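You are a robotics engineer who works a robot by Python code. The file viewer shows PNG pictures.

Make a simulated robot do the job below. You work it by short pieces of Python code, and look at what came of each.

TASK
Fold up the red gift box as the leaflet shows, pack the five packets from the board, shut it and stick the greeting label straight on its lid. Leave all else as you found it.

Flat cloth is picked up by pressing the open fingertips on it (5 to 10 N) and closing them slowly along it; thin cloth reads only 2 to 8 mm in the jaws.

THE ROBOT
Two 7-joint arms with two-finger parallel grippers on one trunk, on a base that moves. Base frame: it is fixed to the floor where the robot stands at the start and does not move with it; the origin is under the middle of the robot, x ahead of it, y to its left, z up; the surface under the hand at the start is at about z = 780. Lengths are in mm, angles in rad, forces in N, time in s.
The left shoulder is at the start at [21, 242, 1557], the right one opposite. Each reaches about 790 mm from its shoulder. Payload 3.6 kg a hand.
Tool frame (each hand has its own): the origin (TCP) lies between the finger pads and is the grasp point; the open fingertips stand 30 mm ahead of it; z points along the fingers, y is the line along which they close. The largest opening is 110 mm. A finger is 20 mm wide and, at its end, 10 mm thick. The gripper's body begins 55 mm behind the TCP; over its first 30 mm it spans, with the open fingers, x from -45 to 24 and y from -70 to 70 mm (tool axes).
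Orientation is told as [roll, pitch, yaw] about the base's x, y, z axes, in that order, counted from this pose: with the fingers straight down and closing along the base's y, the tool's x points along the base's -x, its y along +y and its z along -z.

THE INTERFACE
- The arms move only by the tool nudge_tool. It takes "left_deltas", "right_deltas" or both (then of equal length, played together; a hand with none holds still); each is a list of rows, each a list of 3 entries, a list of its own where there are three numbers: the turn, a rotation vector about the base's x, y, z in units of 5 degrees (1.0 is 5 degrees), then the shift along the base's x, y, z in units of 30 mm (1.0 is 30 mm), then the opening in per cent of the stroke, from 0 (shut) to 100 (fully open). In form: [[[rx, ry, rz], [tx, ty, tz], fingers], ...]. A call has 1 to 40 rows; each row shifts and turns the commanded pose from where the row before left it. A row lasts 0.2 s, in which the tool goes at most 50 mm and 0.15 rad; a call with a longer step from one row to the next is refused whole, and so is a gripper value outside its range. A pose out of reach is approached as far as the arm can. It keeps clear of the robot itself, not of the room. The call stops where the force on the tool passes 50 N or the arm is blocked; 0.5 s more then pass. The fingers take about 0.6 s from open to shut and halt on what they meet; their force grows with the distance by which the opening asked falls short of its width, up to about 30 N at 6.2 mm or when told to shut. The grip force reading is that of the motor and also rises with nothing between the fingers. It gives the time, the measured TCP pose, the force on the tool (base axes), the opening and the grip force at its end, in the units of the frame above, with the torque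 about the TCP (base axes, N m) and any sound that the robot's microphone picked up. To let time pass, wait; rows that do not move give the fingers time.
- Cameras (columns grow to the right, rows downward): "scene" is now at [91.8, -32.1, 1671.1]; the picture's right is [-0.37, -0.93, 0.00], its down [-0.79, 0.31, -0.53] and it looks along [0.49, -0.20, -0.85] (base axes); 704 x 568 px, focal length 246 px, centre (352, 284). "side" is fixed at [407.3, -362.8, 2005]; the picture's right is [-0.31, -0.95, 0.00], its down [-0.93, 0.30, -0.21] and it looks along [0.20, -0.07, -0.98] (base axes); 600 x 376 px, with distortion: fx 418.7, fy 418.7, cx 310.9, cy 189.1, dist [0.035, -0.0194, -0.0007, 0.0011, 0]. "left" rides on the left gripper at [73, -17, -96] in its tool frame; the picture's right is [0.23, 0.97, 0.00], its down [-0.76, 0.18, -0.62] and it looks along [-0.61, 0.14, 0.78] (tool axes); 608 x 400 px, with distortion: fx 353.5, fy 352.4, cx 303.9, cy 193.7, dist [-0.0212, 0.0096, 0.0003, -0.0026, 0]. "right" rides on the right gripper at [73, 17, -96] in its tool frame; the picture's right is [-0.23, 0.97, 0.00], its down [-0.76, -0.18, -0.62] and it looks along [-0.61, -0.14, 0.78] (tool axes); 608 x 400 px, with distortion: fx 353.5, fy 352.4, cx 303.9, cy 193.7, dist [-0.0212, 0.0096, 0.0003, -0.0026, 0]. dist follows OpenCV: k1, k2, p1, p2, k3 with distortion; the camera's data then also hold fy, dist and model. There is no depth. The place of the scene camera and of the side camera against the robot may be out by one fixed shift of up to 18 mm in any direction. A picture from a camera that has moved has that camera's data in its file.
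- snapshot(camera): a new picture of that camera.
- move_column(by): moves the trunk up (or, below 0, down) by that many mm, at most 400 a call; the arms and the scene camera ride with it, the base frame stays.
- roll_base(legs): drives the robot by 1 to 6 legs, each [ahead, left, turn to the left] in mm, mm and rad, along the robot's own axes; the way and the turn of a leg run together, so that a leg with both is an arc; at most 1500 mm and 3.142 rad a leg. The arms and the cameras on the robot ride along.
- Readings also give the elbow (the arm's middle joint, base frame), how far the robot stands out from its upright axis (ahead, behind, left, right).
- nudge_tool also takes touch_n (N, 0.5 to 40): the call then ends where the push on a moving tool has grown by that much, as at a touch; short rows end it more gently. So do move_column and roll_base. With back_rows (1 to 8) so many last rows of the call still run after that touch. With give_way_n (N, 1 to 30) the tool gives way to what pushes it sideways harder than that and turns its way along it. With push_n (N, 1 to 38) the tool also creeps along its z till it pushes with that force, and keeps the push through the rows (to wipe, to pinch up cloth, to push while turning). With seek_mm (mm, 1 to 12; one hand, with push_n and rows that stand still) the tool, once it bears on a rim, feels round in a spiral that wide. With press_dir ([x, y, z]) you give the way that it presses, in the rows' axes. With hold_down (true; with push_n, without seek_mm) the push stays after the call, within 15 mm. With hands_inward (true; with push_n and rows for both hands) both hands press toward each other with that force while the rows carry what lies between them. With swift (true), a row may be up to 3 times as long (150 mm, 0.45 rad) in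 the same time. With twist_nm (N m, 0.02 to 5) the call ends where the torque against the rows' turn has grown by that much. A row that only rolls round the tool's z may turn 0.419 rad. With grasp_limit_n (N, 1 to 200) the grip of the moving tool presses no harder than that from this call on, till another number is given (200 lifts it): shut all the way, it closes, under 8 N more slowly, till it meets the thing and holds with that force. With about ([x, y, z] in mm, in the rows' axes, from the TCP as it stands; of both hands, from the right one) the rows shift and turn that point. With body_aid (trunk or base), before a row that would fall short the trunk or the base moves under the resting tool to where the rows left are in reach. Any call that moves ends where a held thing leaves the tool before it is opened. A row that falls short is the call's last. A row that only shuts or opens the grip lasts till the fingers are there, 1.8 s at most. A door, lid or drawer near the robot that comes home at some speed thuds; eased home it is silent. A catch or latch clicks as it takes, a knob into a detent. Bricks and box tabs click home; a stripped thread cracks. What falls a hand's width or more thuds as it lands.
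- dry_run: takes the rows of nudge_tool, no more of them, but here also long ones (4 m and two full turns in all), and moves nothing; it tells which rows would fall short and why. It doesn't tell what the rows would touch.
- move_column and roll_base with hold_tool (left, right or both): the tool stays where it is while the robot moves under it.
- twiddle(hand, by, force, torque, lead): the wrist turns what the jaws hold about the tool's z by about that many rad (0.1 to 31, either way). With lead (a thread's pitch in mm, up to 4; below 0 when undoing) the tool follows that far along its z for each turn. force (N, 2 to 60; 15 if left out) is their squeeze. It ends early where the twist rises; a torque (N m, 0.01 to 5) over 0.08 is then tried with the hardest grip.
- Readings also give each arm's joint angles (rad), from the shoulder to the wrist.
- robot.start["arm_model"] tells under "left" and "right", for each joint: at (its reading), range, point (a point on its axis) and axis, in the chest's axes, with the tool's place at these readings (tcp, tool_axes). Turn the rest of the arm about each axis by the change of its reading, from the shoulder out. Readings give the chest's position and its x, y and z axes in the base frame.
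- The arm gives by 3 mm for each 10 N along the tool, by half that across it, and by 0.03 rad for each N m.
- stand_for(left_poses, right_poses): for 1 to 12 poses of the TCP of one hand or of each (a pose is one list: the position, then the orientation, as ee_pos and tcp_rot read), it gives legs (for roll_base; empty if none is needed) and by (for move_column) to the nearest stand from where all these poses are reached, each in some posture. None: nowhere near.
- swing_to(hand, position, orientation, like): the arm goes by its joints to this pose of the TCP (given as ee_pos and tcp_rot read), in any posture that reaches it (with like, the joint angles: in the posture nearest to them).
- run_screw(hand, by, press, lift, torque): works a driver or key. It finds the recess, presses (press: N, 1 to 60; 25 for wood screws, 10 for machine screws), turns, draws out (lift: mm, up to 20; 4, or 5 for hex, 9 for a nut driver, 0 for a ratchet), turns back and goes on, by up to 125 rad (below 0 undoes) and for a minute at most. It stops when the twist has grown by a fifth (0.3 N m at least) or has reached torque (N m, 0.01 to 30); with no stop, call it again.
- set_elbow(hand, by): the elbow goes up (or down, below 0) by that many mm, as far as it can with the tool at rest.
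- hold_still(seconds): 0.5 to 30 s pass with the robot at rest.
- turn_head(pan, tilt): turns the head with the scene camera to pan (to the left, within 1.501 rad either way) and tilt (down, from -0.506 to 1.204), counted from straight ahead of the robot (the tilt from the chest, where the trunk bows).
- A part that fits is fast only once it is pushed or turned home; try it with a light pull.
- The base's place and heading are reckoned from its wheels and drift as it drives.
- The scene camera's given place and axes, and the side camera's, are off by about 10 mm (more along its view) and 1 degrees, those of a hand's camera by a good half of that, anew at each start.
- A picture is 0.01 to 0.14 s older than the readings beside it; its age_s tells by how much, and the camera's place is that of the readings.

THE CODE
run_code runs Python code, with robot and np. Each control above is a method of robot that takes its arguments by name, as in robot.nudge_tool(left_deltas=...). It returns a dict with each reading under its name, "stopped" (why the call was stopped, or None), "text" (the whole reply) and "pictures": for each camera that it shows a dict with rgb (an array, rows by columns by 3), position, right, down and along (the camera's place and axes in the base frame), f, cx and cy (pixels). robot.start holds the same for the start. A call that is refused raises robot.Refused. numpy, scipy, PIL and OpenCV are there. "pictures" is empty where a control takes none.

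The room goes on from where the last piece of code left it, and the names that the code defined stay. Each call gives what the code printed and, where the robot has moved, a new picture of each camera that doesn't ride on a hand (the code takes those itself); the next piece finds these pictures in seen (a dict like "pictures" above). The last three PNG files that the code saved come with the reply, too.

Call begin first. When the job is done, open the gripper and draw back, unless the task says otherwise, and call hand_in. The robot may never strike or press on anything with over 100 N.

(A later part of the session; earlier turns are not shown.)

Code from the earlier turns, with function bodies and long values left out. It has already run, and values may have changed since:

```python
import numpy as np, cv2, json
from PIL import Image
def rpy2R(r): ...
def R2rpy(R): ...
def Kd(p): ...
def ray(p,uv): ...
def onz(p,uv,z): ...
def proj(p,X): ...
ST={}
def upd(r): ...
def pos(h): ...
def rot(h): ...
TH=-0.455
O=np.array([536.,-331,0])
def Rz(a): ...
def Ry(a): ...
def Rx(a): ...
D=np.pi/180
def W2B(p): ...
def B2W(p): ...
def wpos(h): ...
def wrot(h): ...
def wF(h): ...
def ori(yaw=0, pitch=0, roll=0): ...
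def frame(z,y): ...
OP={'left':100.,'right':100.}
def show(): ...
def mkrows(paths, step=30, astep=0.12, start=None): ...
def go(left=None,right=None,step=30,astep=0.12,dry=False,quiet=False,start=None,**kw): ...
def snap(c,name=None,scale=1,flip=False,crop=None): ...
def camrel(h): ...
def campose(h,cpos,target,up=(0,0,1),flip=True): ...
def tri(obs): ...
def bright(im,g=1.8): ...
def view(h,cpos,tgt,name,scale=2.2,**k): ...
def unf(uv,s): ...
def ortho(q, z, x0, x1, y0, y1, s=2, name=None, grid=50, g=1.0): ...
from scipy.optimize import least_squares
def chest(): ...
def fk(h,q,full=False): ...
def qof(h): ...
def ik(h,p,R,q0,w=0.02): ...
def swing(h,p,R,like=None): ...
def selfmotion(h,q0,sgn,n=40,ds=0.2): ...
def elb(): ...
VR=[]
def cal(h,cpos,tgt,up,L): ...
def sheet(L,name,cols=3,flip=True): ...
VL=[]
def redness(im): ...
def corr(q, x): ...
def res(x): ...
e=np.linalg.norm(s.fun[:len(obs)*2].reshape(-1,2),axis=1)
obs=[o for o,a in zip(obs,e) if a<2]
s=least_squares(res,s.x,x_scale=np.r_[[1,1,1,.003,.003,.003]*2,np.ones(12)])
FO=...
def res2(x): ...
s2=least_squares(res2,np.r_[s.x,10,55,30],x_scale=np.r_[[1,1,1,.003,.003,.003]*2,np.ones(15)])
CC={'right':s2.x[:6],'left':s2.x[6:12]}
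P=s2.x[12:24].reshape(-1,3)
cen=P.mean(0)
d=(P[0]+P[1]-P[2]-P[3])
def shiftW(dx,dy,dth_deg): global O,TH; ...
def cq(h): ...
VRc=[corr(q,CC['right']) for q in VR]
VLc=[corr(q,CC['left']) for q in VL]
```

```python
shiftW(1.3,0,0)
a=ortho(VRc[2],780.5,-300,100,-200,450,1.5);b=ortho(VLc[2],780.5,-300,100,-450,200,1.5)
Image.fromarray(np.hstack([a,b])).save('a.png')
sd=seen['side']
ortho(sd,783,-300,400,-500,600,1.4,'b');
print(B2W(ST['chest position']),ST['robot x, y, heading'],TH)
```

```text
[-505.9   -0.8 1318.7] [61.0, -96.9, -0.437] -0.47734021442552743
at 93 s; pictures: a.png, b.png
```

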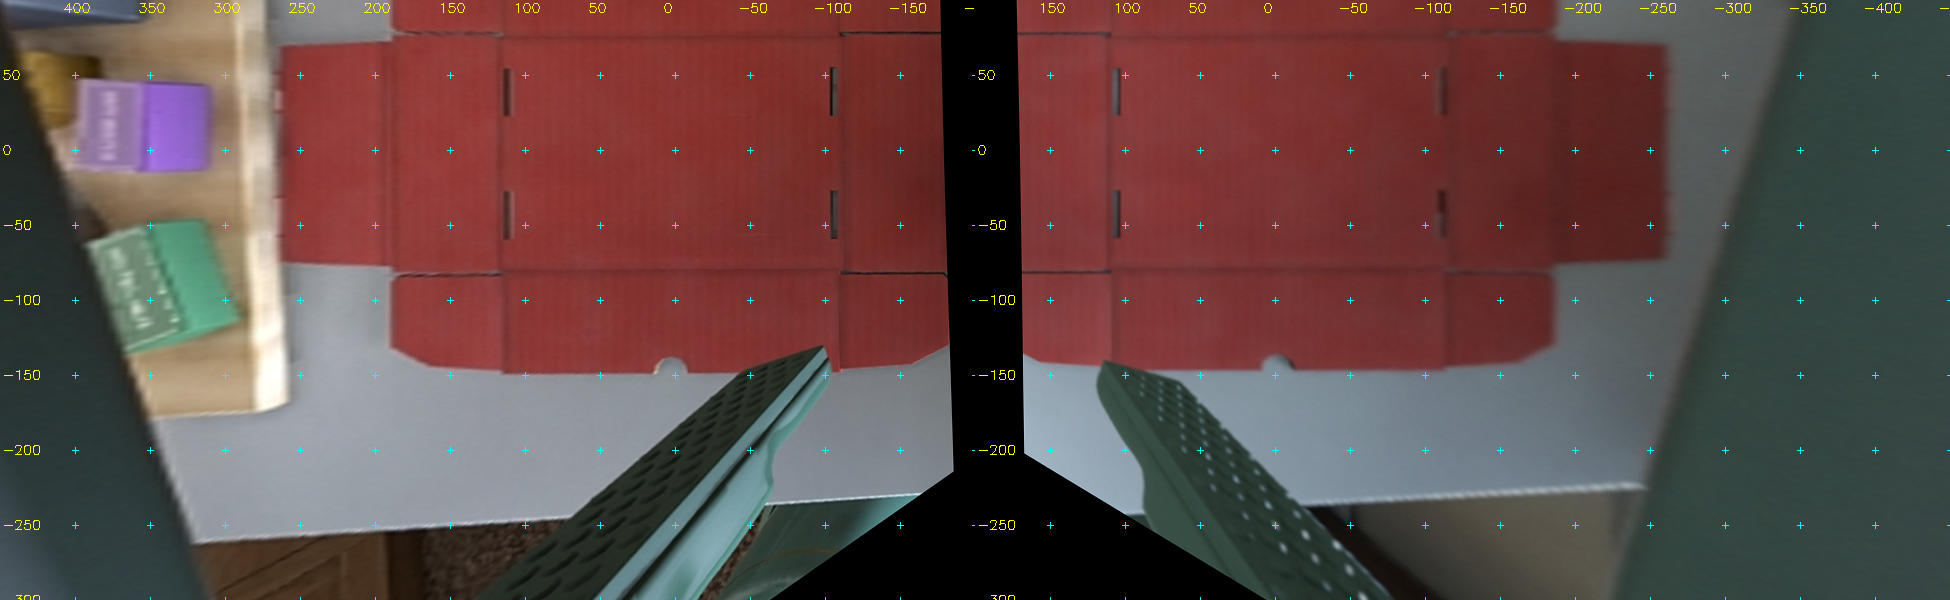

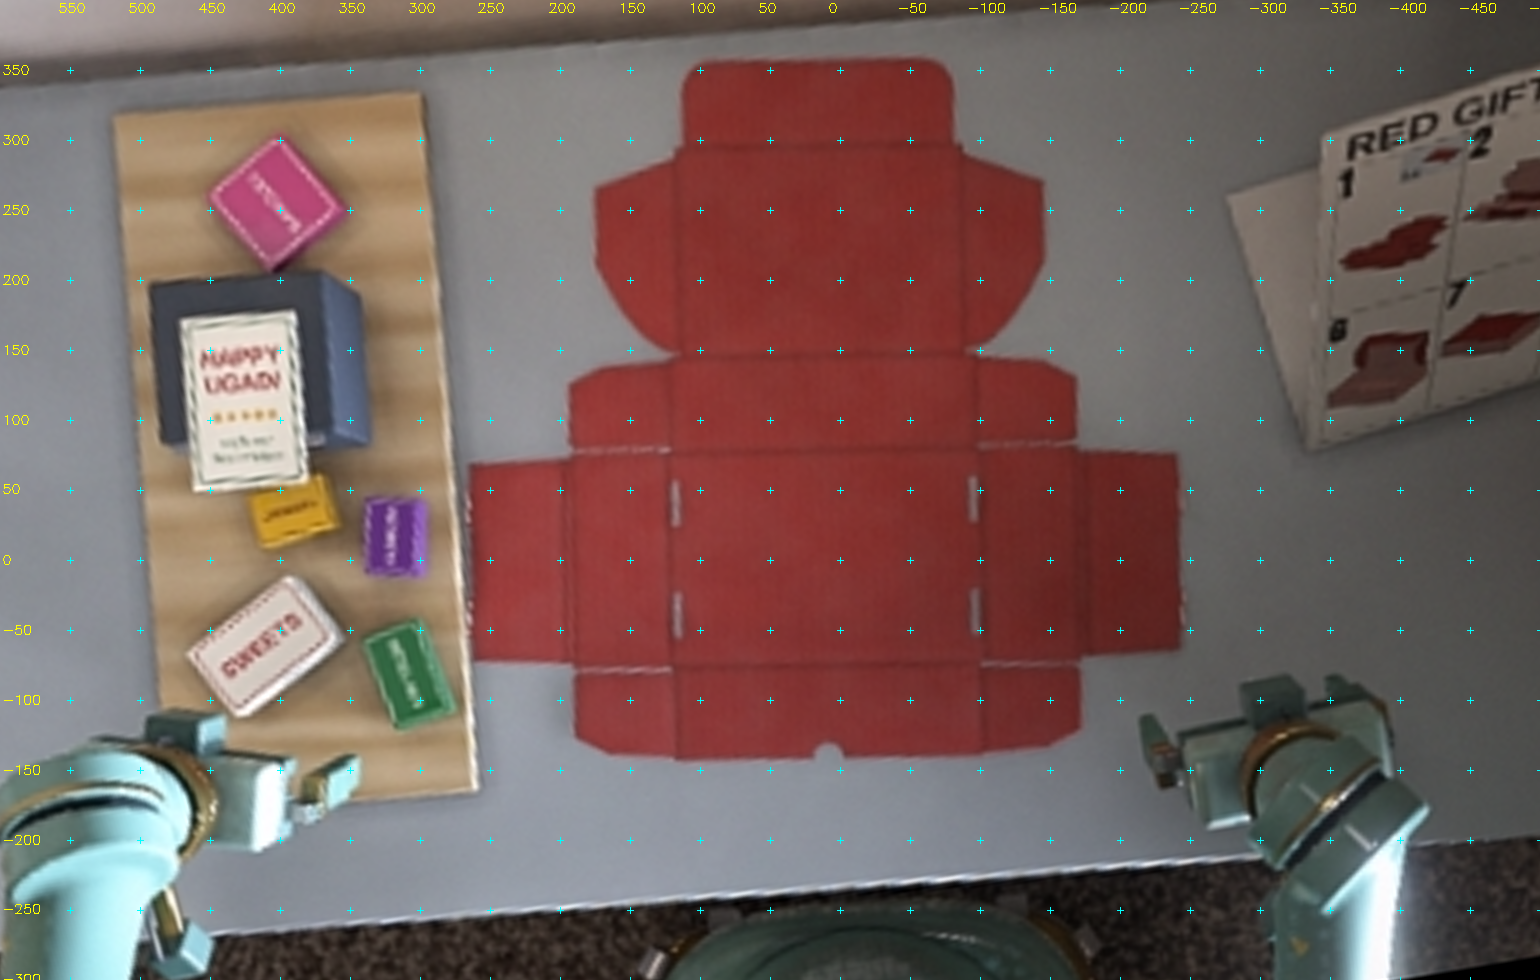

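```python
go(right=[([-40,-10,880],ori(0,-8),110),([-40,-10,830],ori(0,-8))],quiet=True)
go(right=[([-40,-10,805],ori(0,-8))],step=2,touch_n=3);elb()
z=wpos('right')[2];p=wpos('right')
go(right=[([p[0],p[1]-25,z],None),([p[0]-130,p[1]-50,z],ori(3.9,-8))],step=8,push_n=9,press_dir=[0,0,-1]);elb()
```

```text
l [-137.3  350.3  964.1] rpy [ 1.6 -7.3 -7.8] F [ 0.2 -0.2 -0.3] M [0.01, 0.0, 0.03] op 110.0 gf 0.1
r [-44.5 -18.7 879.9] rpy [ 0.3 -8.5  0.2] F [-0.3  0.6  0.4] M [-0.03, 0.03, 0.03] op 109.6 gf 0.1
stopped None t 103.5
["right joints allow a turn about the tool's z of: [0.0, -6.283]"]
left [0.23, 0.63, -0.18, 1.94, 1.48, -2.28, 1.03] [-429.9  423.  1071.2]
right [0.5, -0.21, -0.42, 1.23, 2.46, 1.92, 3.01] [-325.8 -159.8 1056.3]
l [-137.3  350.3  964.2] rpy [ 1.7 -7.2 -7.8] F [-0.2 -0.3  0. ] M [-0.02, -0.01, 0.01] op 110.0 gf 0.1
r [-123.1  -62.   831. ] rpy [-0.3 -8.4  2.5] F [-0.3  0.4  0.7] M [-0.03, 0.0, 0.0] op 109.6 gf 0.0
stopped stopped in row 16 (right hand): the arm was blocked (upper arm on the robot's body); the commanded pose is now the measured one t 107.2
["right joints allow a turn about the tool's z of: [0.0, -6.283]", 'the right upper arm leant on something, up to 34 N', 'stops so far: 1', "stopped in row 16 (right hand): the arm was blocked (upper arm on the robot's body); the commanded pose is now the measured one"]
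left [0.23, 0.63, -0.18, 1.94, 1.48, -2.28, 1.03] [-429.9  423.  1071.2]
right [0.19, -0.13, -0.4, 1.51, 2.42, 1.88, 2.94] [-412.9 -185.  1015.3]
at 107 s; pictures: scene, side
```

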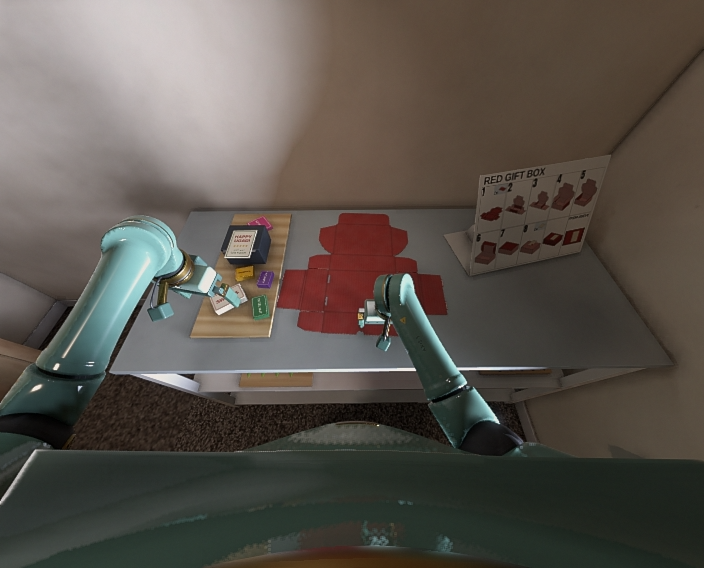

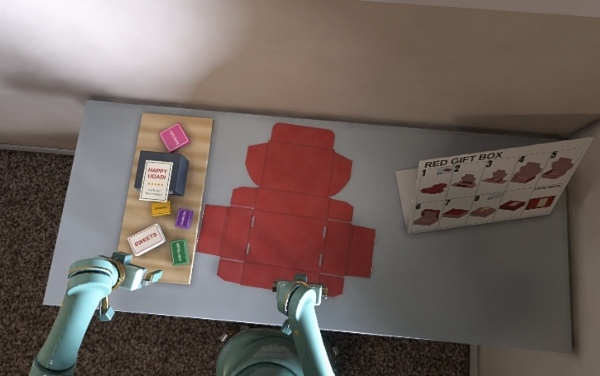

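```python
class Short(Exception): pass
_go=go
def mv(left=None,right=None,tol=6,**kw):
    r=_go(left=left,right=right,**kw)
    if kw.get('dry'): return r
    bad=[l for l in r['text'].split('\n') if any(k in l for k in('out of reach','short','leant','blocked'))]
    if bad: show();elb();raise Short(str(bad))
    if r['stopped'] and not kw.get('touch_n'): show();raise Short(r['stopped'])
    return r
mv(right=[([-100,-180,900],ori(20,-15)),([-30,-260,1020],ori(20,-45))]);elb()
for q in ([0.3,0.45,-0.1,1.7,1.8,0.6,1.6],[0.3,0.45,-0.1,1.7,1.6,0.0,1.5],[0.3,0.45,-0.2,1.7,1.4,-1.0,1.3],[0.3,0.45,-0.3,1.7,1.3,-2,1.3]):
    a,b,P=fk('right',q,True);print(a,b[:,2],R2rpy(b)/D,P[3])
```

```text
l [-137.2  350.8  963.9] rpy [ 1.7 -7.2 -7.8] F [-1.1  0.7  0.4] M [0.01, -0.01, -0.01] op 110.0 gf 0.1
r [-119.6  -79.   843.9] rpy [ 0.  -9.3  5.3] F [-0.5 -0.8 -0.5] M [0.01, 0.0, 0.04] op 109.6 gf 0.0
stopped stopped in row 3 (right hand): the arm was blocked (arm near the robot's body); the commanded pose is now the measured one t 108.1
["right joints allow a turn about the tool's z of: [0.0, -6.283]", 'the right upper arm leant on something, up to 11 N', 'stops so far: 2', "stopped in row 3 (right hand): the arm was blocked (arm near the robot's body); the commanded pose is now the measured one"]
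l [-137.2  350.8  963.9] rpy [ 1.7 -7.2 -7.8] F [-1.1  0.7  0.4] M [0.01, -0.01, -0.01] op 110.0 gf 0.1
r [-119.6  -79.   843.9] rpy [ 0.  -9.3  5.3] F [-0.5 -0.8 -0.5] M [0.01, 0.0, 0.04] op 109.6 gf 0.0
stopped stopped in row 3 (right hand): the arm was blocked (arm near the robot's body); the commanded pose is now the measured one t 108.1
left [0.23, 0.63, -0.18, 1.94, 1.47, -2.28, 1.02] [-430.9  424.4 1070.8]
right [0.17, -0.11, -0.36, 1.58, 2.42, 1.91, 2.83] [-419.5 -195.2 1013.1]
Traceback (most recent call last):
  File "code28", line 11, in <module>
    mv(right=[([-100,-180,900],ori(20,-15)),([-30,-260,1020],ori(20,-45))]);elb()
    ~~^^^^^^^^^^^^^^^^^^^^^^^^^^^^^^^^^^^^^^^^^^^^^^^^^^^^^^^^^^^^^^^^^^^^^
  File "code28", line 8, in mv
    if bad: show();elb();raise Short(str(bad))
                         ^^^^^^^^^^^^^^^^^^^^^
Short: ['the right upper arm leant on something, up to 11 N', "stopped in row 3 (right hand): the arm was blocked (arm near the robot's body); the commanded pose is now the measured one"]
at 108 s; pictures: scene, side
```

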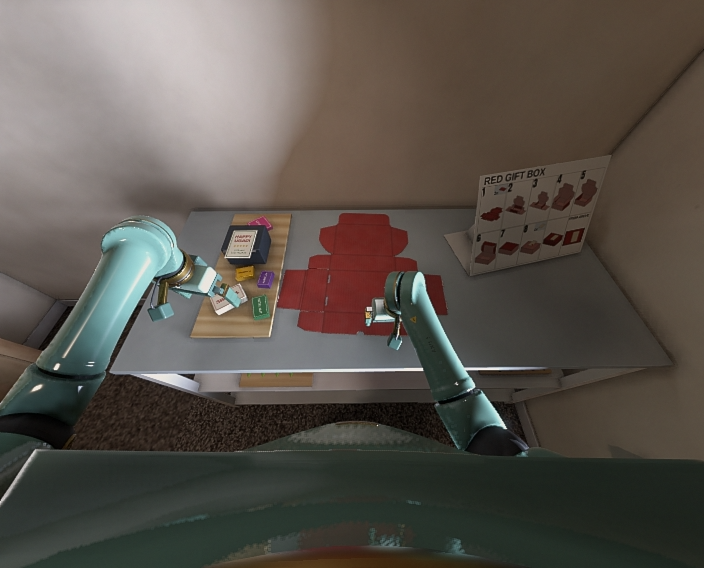

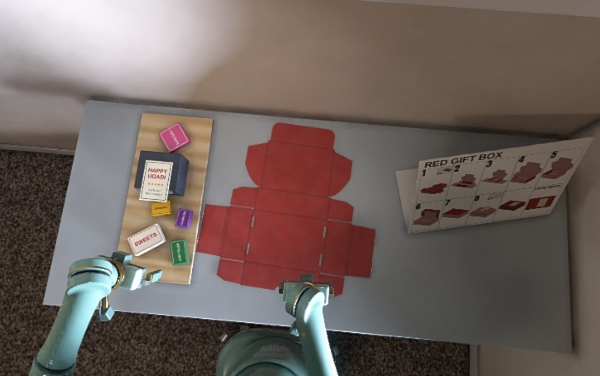

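```python
def swingq(h,q,check=True):
    p,R=fk(h,q)
    return swing(h,p,R,q)
def jpath(h,q,n=6):
    for s in np.linspace(0,1,n):
        a,b,P=fk(h,qof(h)*(1-s)+np.array(q)*s,True);print(a,b[:,2].round(2).tolist(),'wrist',P[5],'elb',P[3])
q=np.array([0.25,0.4,-0.35,1.7,2.3,1.9,2.3]);jpath('right',q)
```

```text
[-120.6  -78.9  843. ] [0.16, 0.02, -0.99] wrist [-151.6  -81.8 1030.4] elb [-417.8 -194.2 1014.7]
[-103.7 -134.3  844.9] [0.21, -0.1, -0.97] wrist [-144.2 -115.5 1029.6] elb [-411.4 -225.8 1012.9]
[ -88.  -189.2  853.3] [0.26, -0.21, -0.94] wrist [-137.5 -149.1 1032.3] elb [-405.3 -257.4 1014.4]
[ -73.6 -242.9  867.9] [0.3, -0.32, -0.9] wrist [-131.4 -182.2 1038.4] elb [-399.8 -288.9 1019.1]
[ -61.  -294.8  888.5] [0.34, -0.42, -0.84] wrist [-126.3 -214.5 1047.8] elb [-395.1 -319.9 1027.1]
[ -50.2 -344.2  914.7] [0.38, -0.52, -0.77] wrist [-122.1 -245.6 1060.3] elb [-391.2 -350.  1038.2]
at 108 s; pictures: none, as the robot has not moved
```

```python
q=qof('right')*0.25+q*0.75
r=swingq('right',q);print([l for l in r['text'].split('\n') if not l.startswith(('left_','right_'))])
q2=np.array([0.1,0.45,-0.55,1.95,1.8,0.0,1.8]);jpath('right',q2)
```

```text
l [-137.5  350.5  964. ] rpy [ 1.7 -7.2 -7.8] F [ 0.  -0.1  0. ] M [0.05, -0.01, -0.01] op 110.0 gf 0.1
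r [ -63.  -281.3  882.7] rpy [-30.7  -6.9  28.4] F [ 0.3  0.1 -0.5] M [0.02, 0.0, 0.0] op 109.6 gf 0.0
stopped None t 109.4
[0.22, 0.26, -0.34, 1.67, 2.31, 1.9, 2.42] [-398.  -307.1 1022.9]
['clock: 109.4', 'trunk travel left (down, up): [-433.0, 330.0]', 'robot x, y, heading: [61.0, -96.9, -0.437]', 'stands out: [492.0, 319.0, 496.0, 377.0]', 'chest position: [81.1, -104.4, 1319.4]', 'chest axes: [[0.9029, -0.4264, -0.055], [0.427, 0.9043, -0.0003], [0.0499, -0.0232, 0.9985]]', 'head pan, tilt: [0.002, 0.998]', 'stops so far: 2']
[ -64.1 -280.8  882.8] [0.33, -0.4, -0.85] wrist [-127.6 -205.2 1045.1] elb [-397.6 -307.4 1023.5]
[ -15.7 -288.7  934. ] [0.66, -0.46, -0.59] wrist [-141.4 -201.8 1046.8] elb [-405.4 -318.4 1024.1]
[  14.5 -261.8  994.2] [0.9, -0.34, -0.28] wrist [-156.2 -198.1 1048.2] elb [-413.2 -329.3 1025.3]
[  17.7 -206.4 1046.8] [1.0, -0.06, -0.01] wrist [-171.9 -194.4 1049.4] elb [-421.  -340.1 1027.2]
[  -8.7 -136.1 1078.3] [0.95, 0.29, 0.15] wrist [-188.5 -190.8 1050.5] elb [-428.8 -350.9 1029.6]
[ -60.9  -68.4 1081.5] [0.76, 0.63, 0.16] wrist [-206.  -187.4 1051.6] elb [-436.5 -361.5 1032.6]
at 109 s; pictures: scene, side
```

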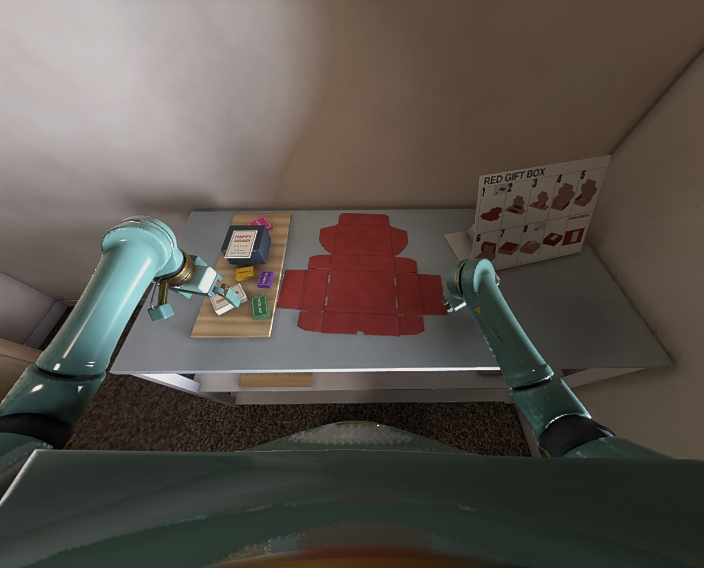

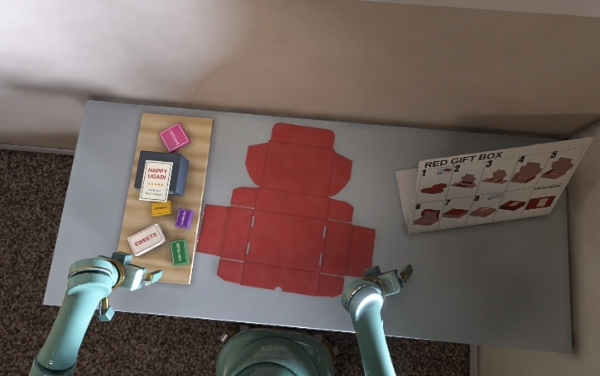

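```python
q2=np.array([0.15,0.5,-0.55,1.95,1.7,0.5,1.8]);swingq('right',q2)
q3,e1,e2=ik('right',np.array([-90,-80,930.]),ori(0,-10),[0.4,0.6,-0.7,1.7,1.4,-2.1,1.3]);print(q3.round(2).tolist(),e1,e2)
jpath('right',q3)
```

```text
l [-137.4  350.2  964.2] rpy [ 1.7 -7.2 -7.8] F [ 0.2 -0.4  0.6] M [-0.01, 0.04, -0.01] op 110.0 gf 0.0
r [ -14.1 -154.2 1109.8] rpy [-138.8   71.    57.5] F [ 0.  -0.4  0.4] M [-0.03, -0.01, 0.04] op 109.6 gf 0.0
stopped None t 112.2
[0.15, 0.5, -0.55, 1.95, 1.7, 0.51, 1.8] [-423.5 -379.3 1041.5]
[0.56, 0.25, -0.81, 1.7, 1.17, -2.18, 1.63] 0.007573446037033218 0.0002772819056247979
[ -14.6 -153.7 1110.1] [0.94, 0.24, 0.24] wrist [-192.8 -200.2 1063.6] elb [-422.4 -375.1 1041. ]
[ -39.6  -50.8 1104.8] [0.72, 0.67, 0.18] wrist [-176.4 -178.  1069.8] elb [-400.1 -359.1 1039.1]
[ -79.7   16.1 1058.7] [0.43, 0.9, -0.1] wrist [-160.9 -154.6 1078.4] elb [-377.5 -342.7 1040. ]
[-110.6   29.3  992.7] [0.19, 0.84, -0.51] wrist [-146.6 -130.3 1089.3] elb [-354.8 -326.1 1043.6]
[-115.    -9.7  939.2] [0.1, 0.5, -0.86] wrist [-133.9 -105.3 1102.3] elb [-332.6 -309.2 1049.9]
[-90. -80. 930.] [0.17, 0.0, -0.98] wrist [-123.   -80.  1117.1] elb [-311.  -292.3 1058.8]
at 112 s; pictures: scene, side
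```

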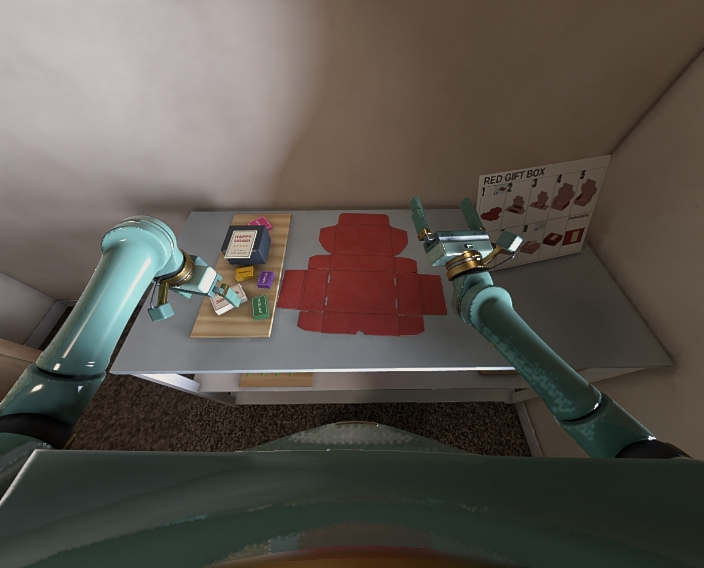

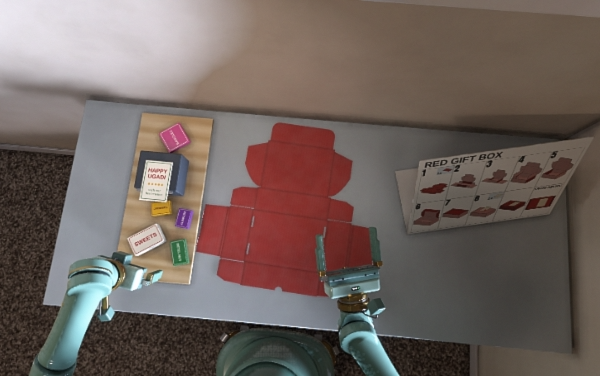

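```python
q3,e1,e2=ik('right',np.array([-90,-60,930.]),ori(0,-10),[0.6,0.9,-1.0,1.7,1.6,-1.9,1.3]);print(q3.round(2).tolist(),e1,e2)
swingq('right',q3)
mv(right=[([-40,-20,880],ori(0,-8),110),([-40,-20,828],ori(0,-8))]);elb()
mv(right=[([-40,-20,806],ori(0,-8))],step=2,touch_n=3);elb()
```

```text
[0.77, 0.33, -1.11, 1.67, 1.28, -2.0, 1.76] 0.010685875387629242 0.0003984547706138263
l [-137.3  350.3  964.1] rpy [ 1.7 -7.2 -7.8] F [-0.7 -0.2 -0.1] M [-0.02, -0.03, -0.03] op 110.0 gf 0.0
r [-89.5 -60.  929.1] rpy [  0.1 -10.    0.1] F [-1.1 -0.8  1.3] M [-0.02, -0.03, 0.03] op 109.6 gf 0.1
stopped None t 115.5
[0.78, 0.33, -1.12, 1.67, 1.29, -2.0, 1.77] [-267.  -313.7 1100.4]
l [-137.2  350.5  964. ] rpy [ 1.7 -7.2 -7.8] F [-0.5  0.5 -0.3] M [0.0, 0.02, 0.0] op 110.0 gf 0.1
r [-37.8 -21.1 828.7] rpy [ 0.1 -7.9  0.1] F [-0.6 -0.8 -0.3] M [0.01, 0.03, -0.01] op 109.6 gf 0.1
stopped None t 117.0
["right joints allow a turn about the tool's z of: [1.92, -4.363]", 'stops so far: 2']
left [0.23, 0.63, -0.18, 1.94, 1.47, -2.28, 1.02] [-430.9  424.4 1070.8]
right [0.81, 0.05, -1.15, 0.98, 1.04, -1.52, 1.35] [-256.6 -224.2 1099.7]
l [-137.5  350.3  964.1] rpy [ 1.7 -7.2 -7.8] F [-0.9  0.3 -0.9] M [0.03, 0.01, 0.03] op 110.0 gf 0.1
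r [-41.4 -18.8 814.5] rpy [ 0.  -8.   0.1] F [-0.9  0.4  1.6] M [0.0, 0.04, 0.04] op 109.5 gf 0.0
stopped stopped in row 10 (right hand): the force on the tool changed by as much as was asked; the commanded pose now lies on the row's line, as far along as the tool got t 119.5
["right joints allow a turn about the tool's z of: [1.92, -4.363]", 'stops so far: 2', "stopped in row 10 (right hand): the force on the tool changed by as much as was asked; the commanded pose now lies on the row's line, as far along as the tool got"]
left [0.23, 0.63, -0.18, 1.94, 1.47, -2.28, 1.02] [-430.2  424.4 1070.6]
right [0.8, 0.03, -1.16, 0.92, 1.01, -1.46, 1.32] [-257.6 -216.9 1094.7]
at 120 s; pictures: scene, side
```

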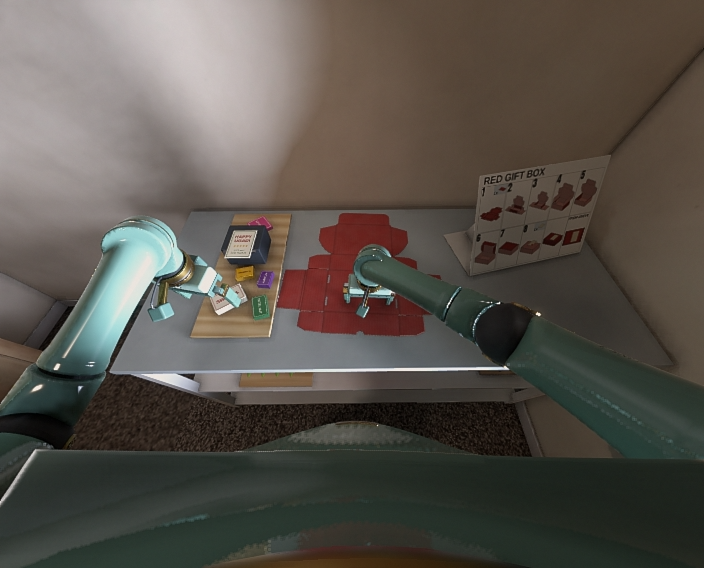

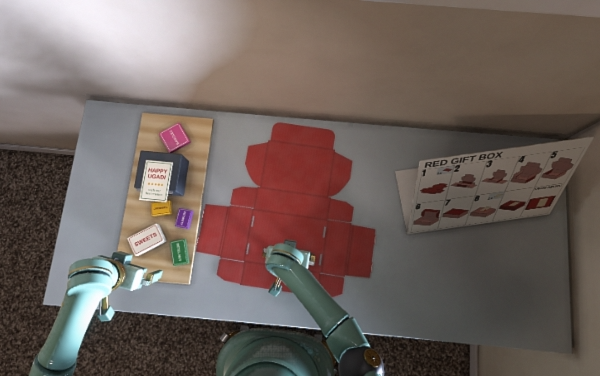

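```python
p0=wpos('right')
mv(right=[(p0+[0,-25,0],None),(p0+[-50,-40,0],ori(2,-8))],step=8,push_n=8,press_dir=[0,0,-1]);elb()
```

```text
l [-137.5  350.3  964.1] rpy [ 1.7 -7.2 -7.8] F [-0.3  1.   0.4] M [0.02, 0.0, 0.02] op 110.0 gf 0.2
r [-89.4 -58.5 814.5] rpy [-0.  -8.4  1.8] F [2.5 1.3 6.4] M [-0.05, -0.05, 0.05] op 109.5 gf 0.0
stopped None t 122.1
["right joints allow a turn about the tool's z of: [1.92, -4.712]", 'stops so far: 2']
left [0.23, 0.63, -0.18, 1.94, 1.47, -2.28, 1.02] [-430.2  424.4 1070.6]
right [0.67, 0.24, -1.16, 1.3, 1.0, -1.58, 1.44] [-290.4 -283.8 1069.7]
at 122 s; pictures: scene, side
```

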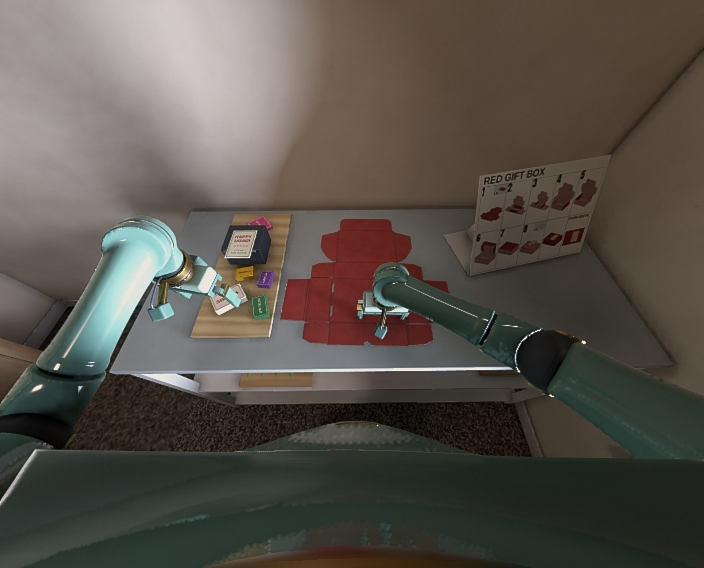

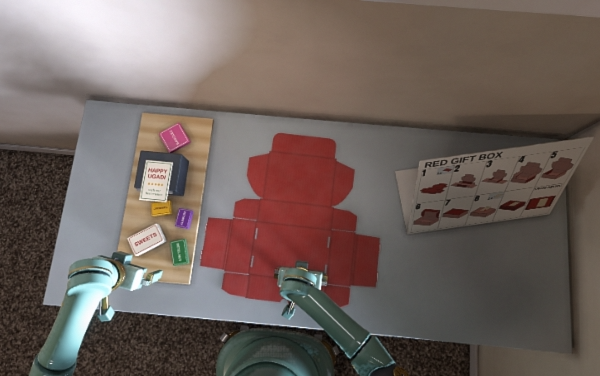

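```python
mv(right=[(p0+[-128,-58,0],ori(3.9,-8))],step=8,push_n=8,press_dir=[0,0,-1],quiet=True);elb()
p=wpos('right')
mv(right=[(p+[0,0,40],None)],quiet=True)
shiftW(-128,-58,3.9)
def lookat(h,cpos,tgt,up=(0,0,1),op=110):
    p,R=campose(h,np.array(cpos,float),tgt,up=up)
    mv(**{h:[(p,R,op)]},quiet=True);upd(robot.hold_still(seconds=0.5))
    return cq(h)
q=lookat('right',[-150,-20,1020],[90,-20,780]);elb()
ortho(q,783.5,-180,180,-290,290,3,'a');
```

```text
left [0.23, 0.63, -0.18, 1.94, 1.47, -2.28, 1.02] [-430.4  421.4 1074.3]
right [0.52, 0.39, -1.2, 1.63, 0.96, -1.68, 1.59] [-331.5 -326.9 1054.7]
left [0.23, 0.63, -0.18, 1.94, 1.47, -2.28, 1.02] [-269.1  498.8 1074.3]
right [0.63, 0.48, -1.16, 2.04, 1.38, -2.17, 1.75] [-194.4 -285.8 1083.5]
at 127 s; pictures: scene, side, a.png
```

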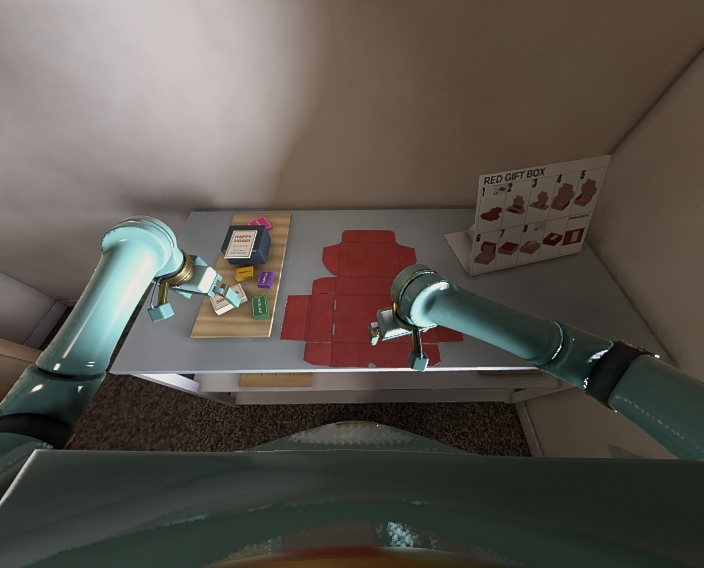

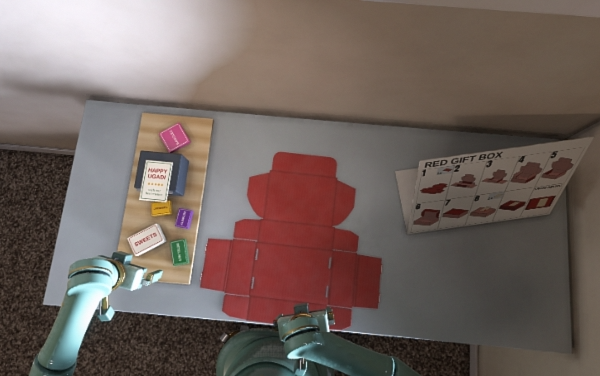

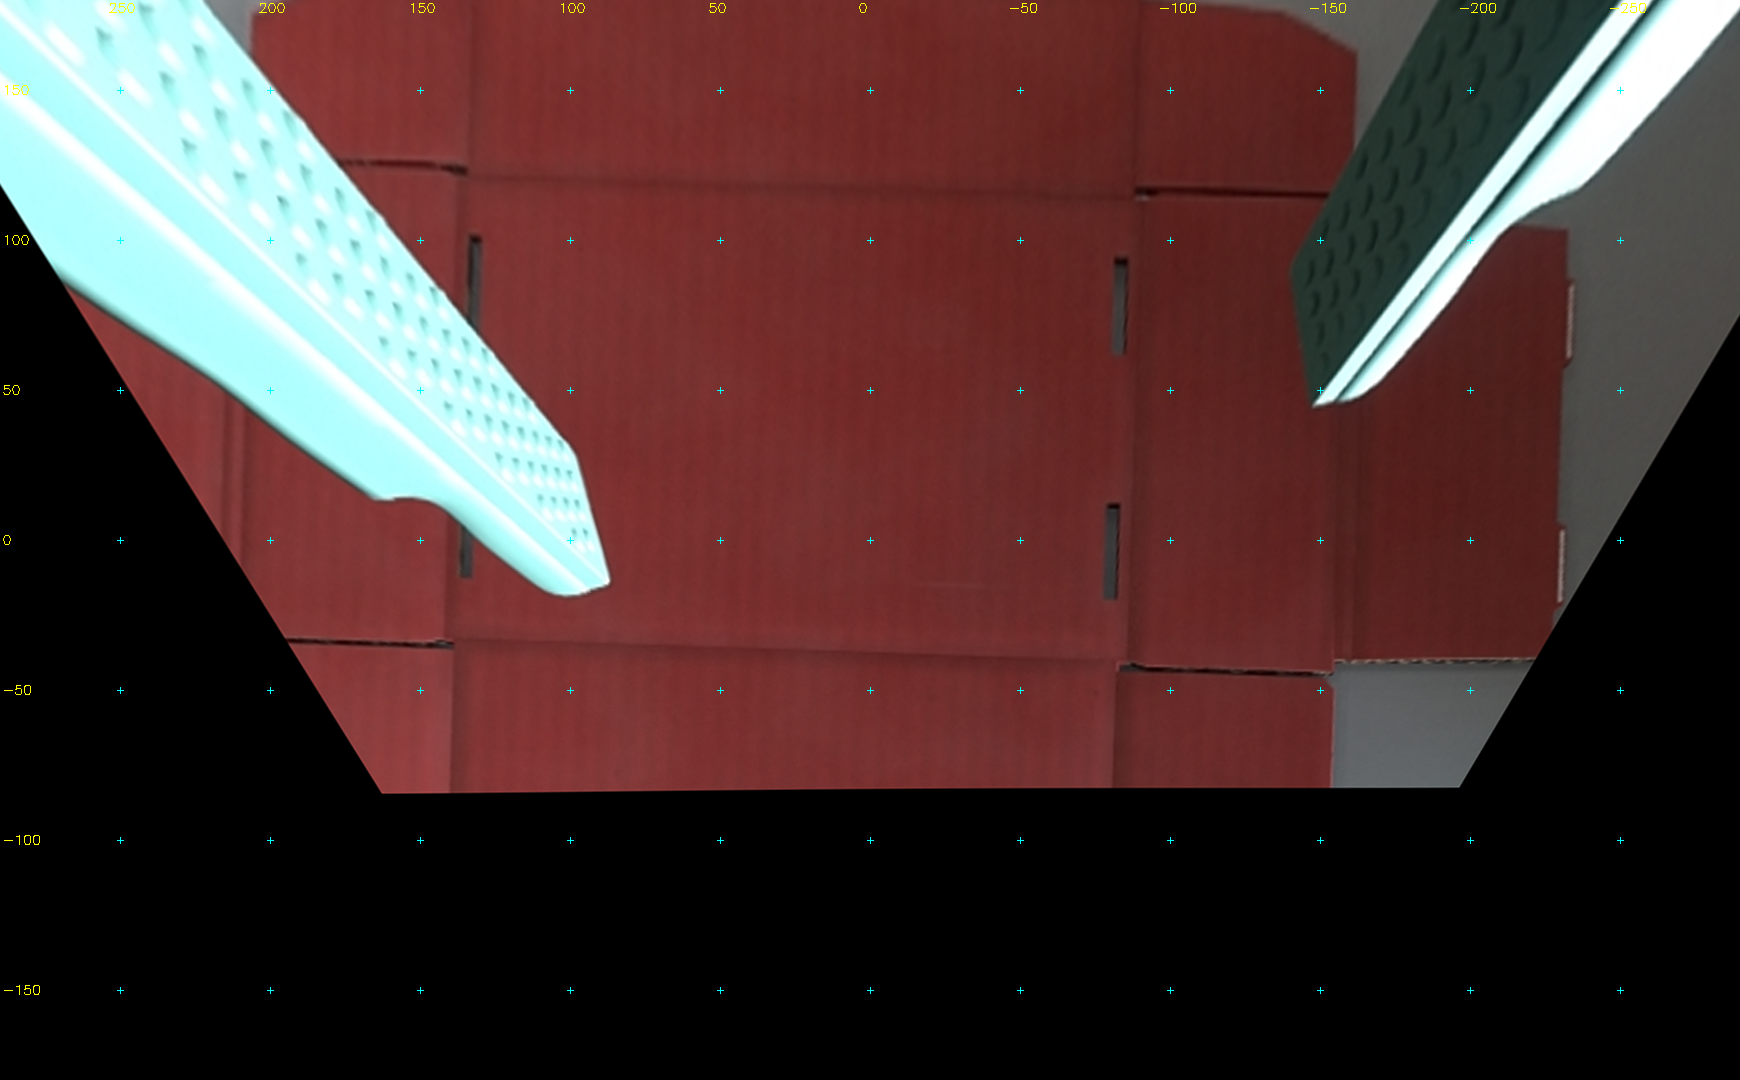

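```python
def find_slots(q,guess=(0,0,0),rad=14,ks=(0,1,2,3)):
    M=np.array([[40.5,107],[-40.5,107],[40.5,-107],[-40.5,-107]])
    rd=redness(q['rgb']);m=(rd<0.24).astype(np.uint8)
    n,lab,stt,cen=cv2.connectedComponentsWithStats(m)
    A=[];B=[]
    for k in ks:
        g=Rz(guess[2]*D)[:2,:2]@M[k]+guess[:2]
        for j in range(1,n):
            if not(25<stt[j,4]<900): continue
            ys,xs=np.nonzero(lab==j)
            P=np.array([B2W(onz(q,(x,y),783.2))[:2] for x,y in zip(xs,ys)])
            L=np.ptp(P[:,0]);c=P.mean(0)
            if np.linalg.norm(c-g)<rad and 27<L<36: A.append(M[k]);B.append(c);print(k,c,round(L,1))
    A=np.array(A);B=np.array(B);a=A-A.mean(0);b=B-B.mean(0)
    th=np.arctan2((a[:,0]*b[:,1]-a[:,1]*b[:,0]).sum(),(a*b).sum())
    t=B.mean(0)-Rz(th)[:2,:2]@A.mean(0)
    return t[0],t[1],th/D
f=find_slots(q,(40,25,-2));print(f);shiftW(*f)
def wait(t=0.5): return upd(robot.hold_still(seconds=t))
def mvs(left=None,right=None,fine=False,**kw):
    # move, settle, optionally trim
    quiet=kw.pop('quiet',False)
    r=mv(left=left,right=right,quiet=True,**kw)
    if not r['stopped']:
        wait(0.5)
        if fine:
            a={h:[w[-1][:2]] for h,w in(('left',left),('right',right)) if w is not None}
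            mv(**a,quiet=True);wait(0.5)
    if not quiet: show()
    return r
def at(tip,R,off):  # TCP for a tool-frame point off placed at tip
    return np.array(tip,float)-R@np.array(off,float)
RL=Rx(-22*D)@ori(-90);print(RL[:,2],RL[:,0])
pL=at([25,55,815],RL,[0,0,30])
mvs(right=[([-100,-120,930],ori(60,-5),60)],quiet=True)
go(left=[([-20,200,930],ori(-45),0),(pL+[0,0,50],RL,0),(pL,RL,0)],dry=True);elb()
```

```text
2 [ 77.2 -83. ] 30.3
3 [ -5.3 -80.4] 32.5
(np.float64(39.346981099579104), np.float64(25.27153196794727), np.float64(-1.820178654804821))
[ 0.  -0.4 -0.9] [-0.   0.9 -0.4]
17 every row is in reach
left [0.23, 0.63, -0.18, 1.94, 1.47, -2.28, 1.02] [-323.3  463.5 1074.3]
right [0.63, 0.72, -1.1, 2.08, 1.44, -1.92, 0.72] [-248.8 -385.4 1113.8]
at 130 s; pictures: scene, side
```

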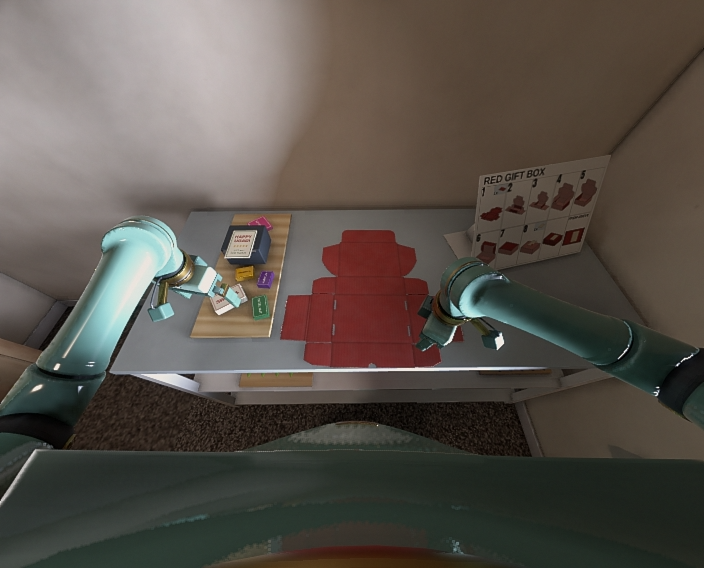

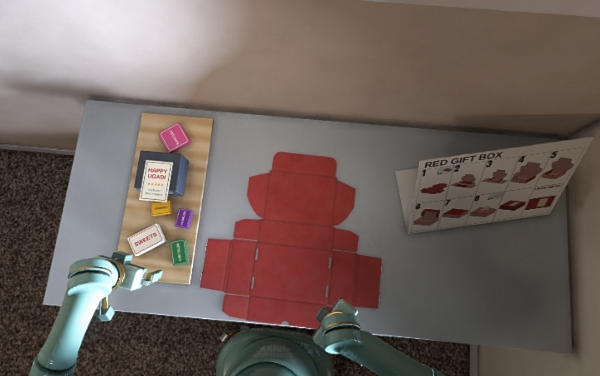

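```python
mvs(right=[([20,0,880],ori(0,0),110),([20,0,824],ori(0,0))],quiet=True)
mv(right=[([20,0,806],ori())],step=2,touch_n=3,quiet=True);elb()
p0=wpos('right');print(p0)
mv(right=[(p0,None),(p0,None),(p0,None),(p0+[-42,-12,0],ori(1.5))],step=5,push_n=10,press_dir=[0,0,-1]);elb()
p=wpos('right')
mv(right=[(p+[0,0,40],None)],quiet=True)
shiftW(-38,-10,1)
q=lookat('right',[-190,-10,1040],[50,-10,780]);elb()
ortho(q,783.5,-180,180,-290,290,3,'a');
```

```text
left [0.23, 0.63, -0.18, 1.94, 1.47, -2.28, 1.02] [-320.4  465.3 1073.2]
right [0.76, 0.06, -1.11, 0.98, 1.14, -1.61, 1.3] [-182.3 -192.3 1090.3]
[ 19.6  -0.4 812.1]
l [-33.2 381.9 964.1] rpy [ 1.7 -7.2 -9.9] F [ 0.   0.  -0.4] M [-0.01, -0.01, 0.02] op 110.0 gf 0.0
r [-20.9 -10.8 813.1] rpy [ 0.  -0.5  1.8] F [3.4 1.3 7.4] M [0.0, -0.02, 0.04] op 109.7 gf 0.1
stopped None t 137.5
["right joints allow a turn about the tool's z of: [1.92, -4.538]", 'stops so far: 2']
left [0.23, 0.63, -0.18, 1.94, 1.47, -2.28, 1.02] [-320.4  465.3 1073.2]
right [0.67, 0.17, -1.13, 1.24, 1.13, -1.7, 1.41] [-207.1 -223.5 1067.6]
left [0.23, 0.63, -0.18, 1.94, 1.47, -2.28, 1.02] [-274.3  482.6 1074.4]
right [0.67, 0.42, -1.25, 2.12, 1.54, -2.33, 2.02] [-185.4 -285.3 1085. ]
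at 140 s; pictures: scene, side, a.png
```

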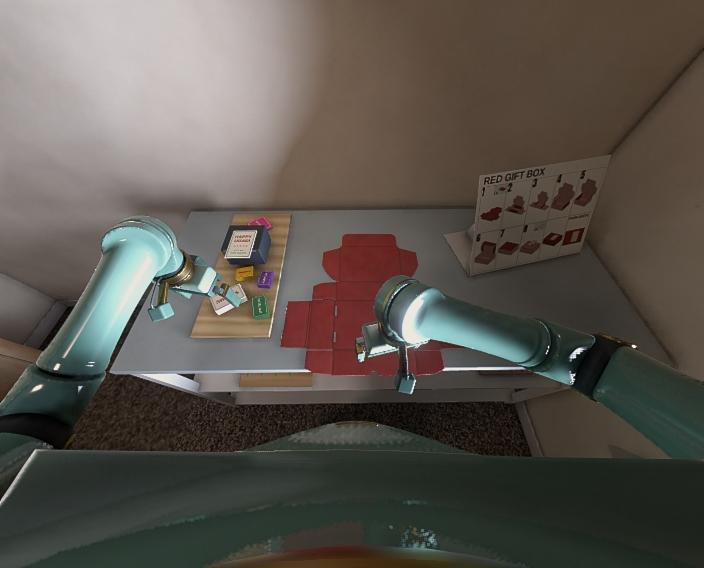

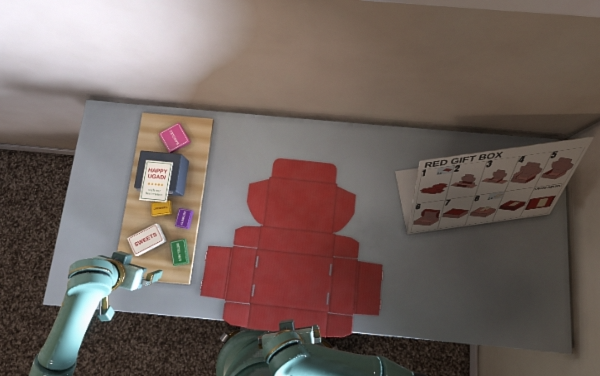

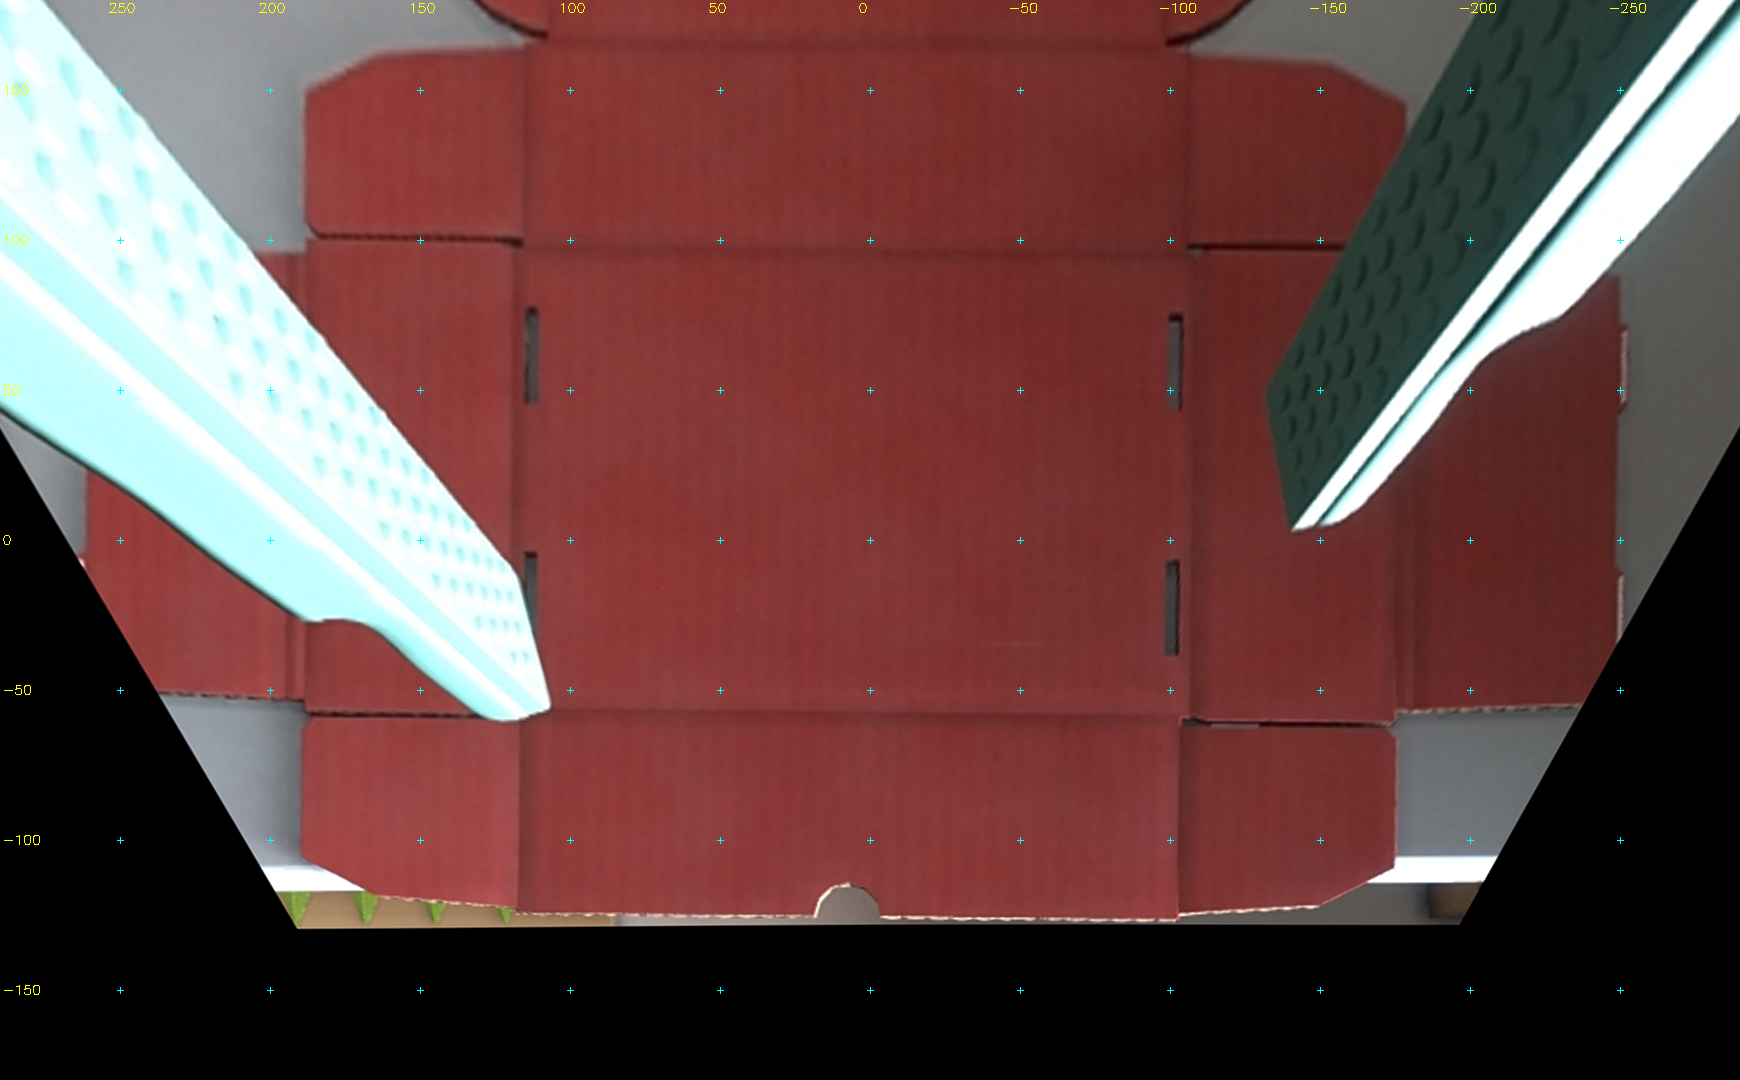

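```python
f=find_slots(q,(19,6,-.6));print(f);shiftW(*f)
def RP(pitch,yaw=90): return Ry(pitch*D)@ori(yaw)
RR=RP(-25);offR=[0,30,30]
print(RR[:,2],RR[:,1])
mvs(right=[(at([-160,-50,860],RR,offR),RR,60)],quiet=True)
mvs(left=[([-20,200,930],ori(-45),0),(pL+[0,0,50],RL,0),(pL+[0,0,-15],RL,0)],quiet=True)
mv(left=[(pL+[0,0,-40],RL)],step=2,touch_n=3,quiet=True)
def holddown(h,n=12,d=(0,0,-1),rows=5):
    r=upd(robot.nudge_tool(**{h+'_deltas':[[[0,0,0],[0,0,0],OP[h]]]*rows},push_n=n,press_dir=(Rz(TH)@np.array(d,float)).tolist(),hold_down=True));return r
r=holddown('left',14);show();elb()
mvs(right=[(at([-160,-50,772],RR,offR),RR,60)],step=15,fine=True);elb()
snap('right','a',2,flip=True);snap('left','b',2,flip=True);
```

```text
0 [ 60.8 113. ] 32.2
2 [  58.7 -101.6] 30.2
3 [ -22.9 -100.7] 33.4
(np.float64(19.060077096493554), np.float64(6.045721413974231), np.float64(-0.6140088161951857))
[ 0.4  0.  -0.9] [-0.9  0.  -0.4]
l [ 23.7  64.8 813.8] rpy [ -0.3 -22.2 -89.9] F [-3.  -0.4 13.3] M [0.01, 0.09, 0.01] op 0.1 gf 22.5
r [-145.3  -49.8  898.6] rpy [-25.1   0.   89.9] F [-0.5  0.1 -0.1] M [-0.03, 0.01, 0.01] op 60.2 gf 0.2
stopped None t 151.9
left [0.53, 0.05, -0.71, 1.11, 1.11, -1.49, -0.61] [-211.3  286.1 1052.4]
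right [0.73, 0.57, -1.7, 2.21, 0.81, -1.96, 0.76] [-206.2 -337.5 1097.4]
l [ 23.7  64.7 813.8] rpy [ -0.3 -22.2 -89.9] F [-3.1  0.1 12. ] M [0.0, 0.09, 0.02] op 0.1 gf 22.9
r [-145.7  -48.8  812. ] rpy [-24.9   0.1  89.9] F [-0.4  0.4 -0.4] M [-0.01, -0.02, 0.01] op 60.2 gf 0.2
stopped None t 155.6
left [0.53, 0.05, -0.71, 1.11, 1.11, -1.49, -0.61] [-214.   288.  1050.7]
right [0.69, 0.52, -1.82, 1.91, 0.56, -1.64, 0.68] [-215.4 -320.1 1084.9]
at 156 s; pictures: scene, side, a.png, b.png
```

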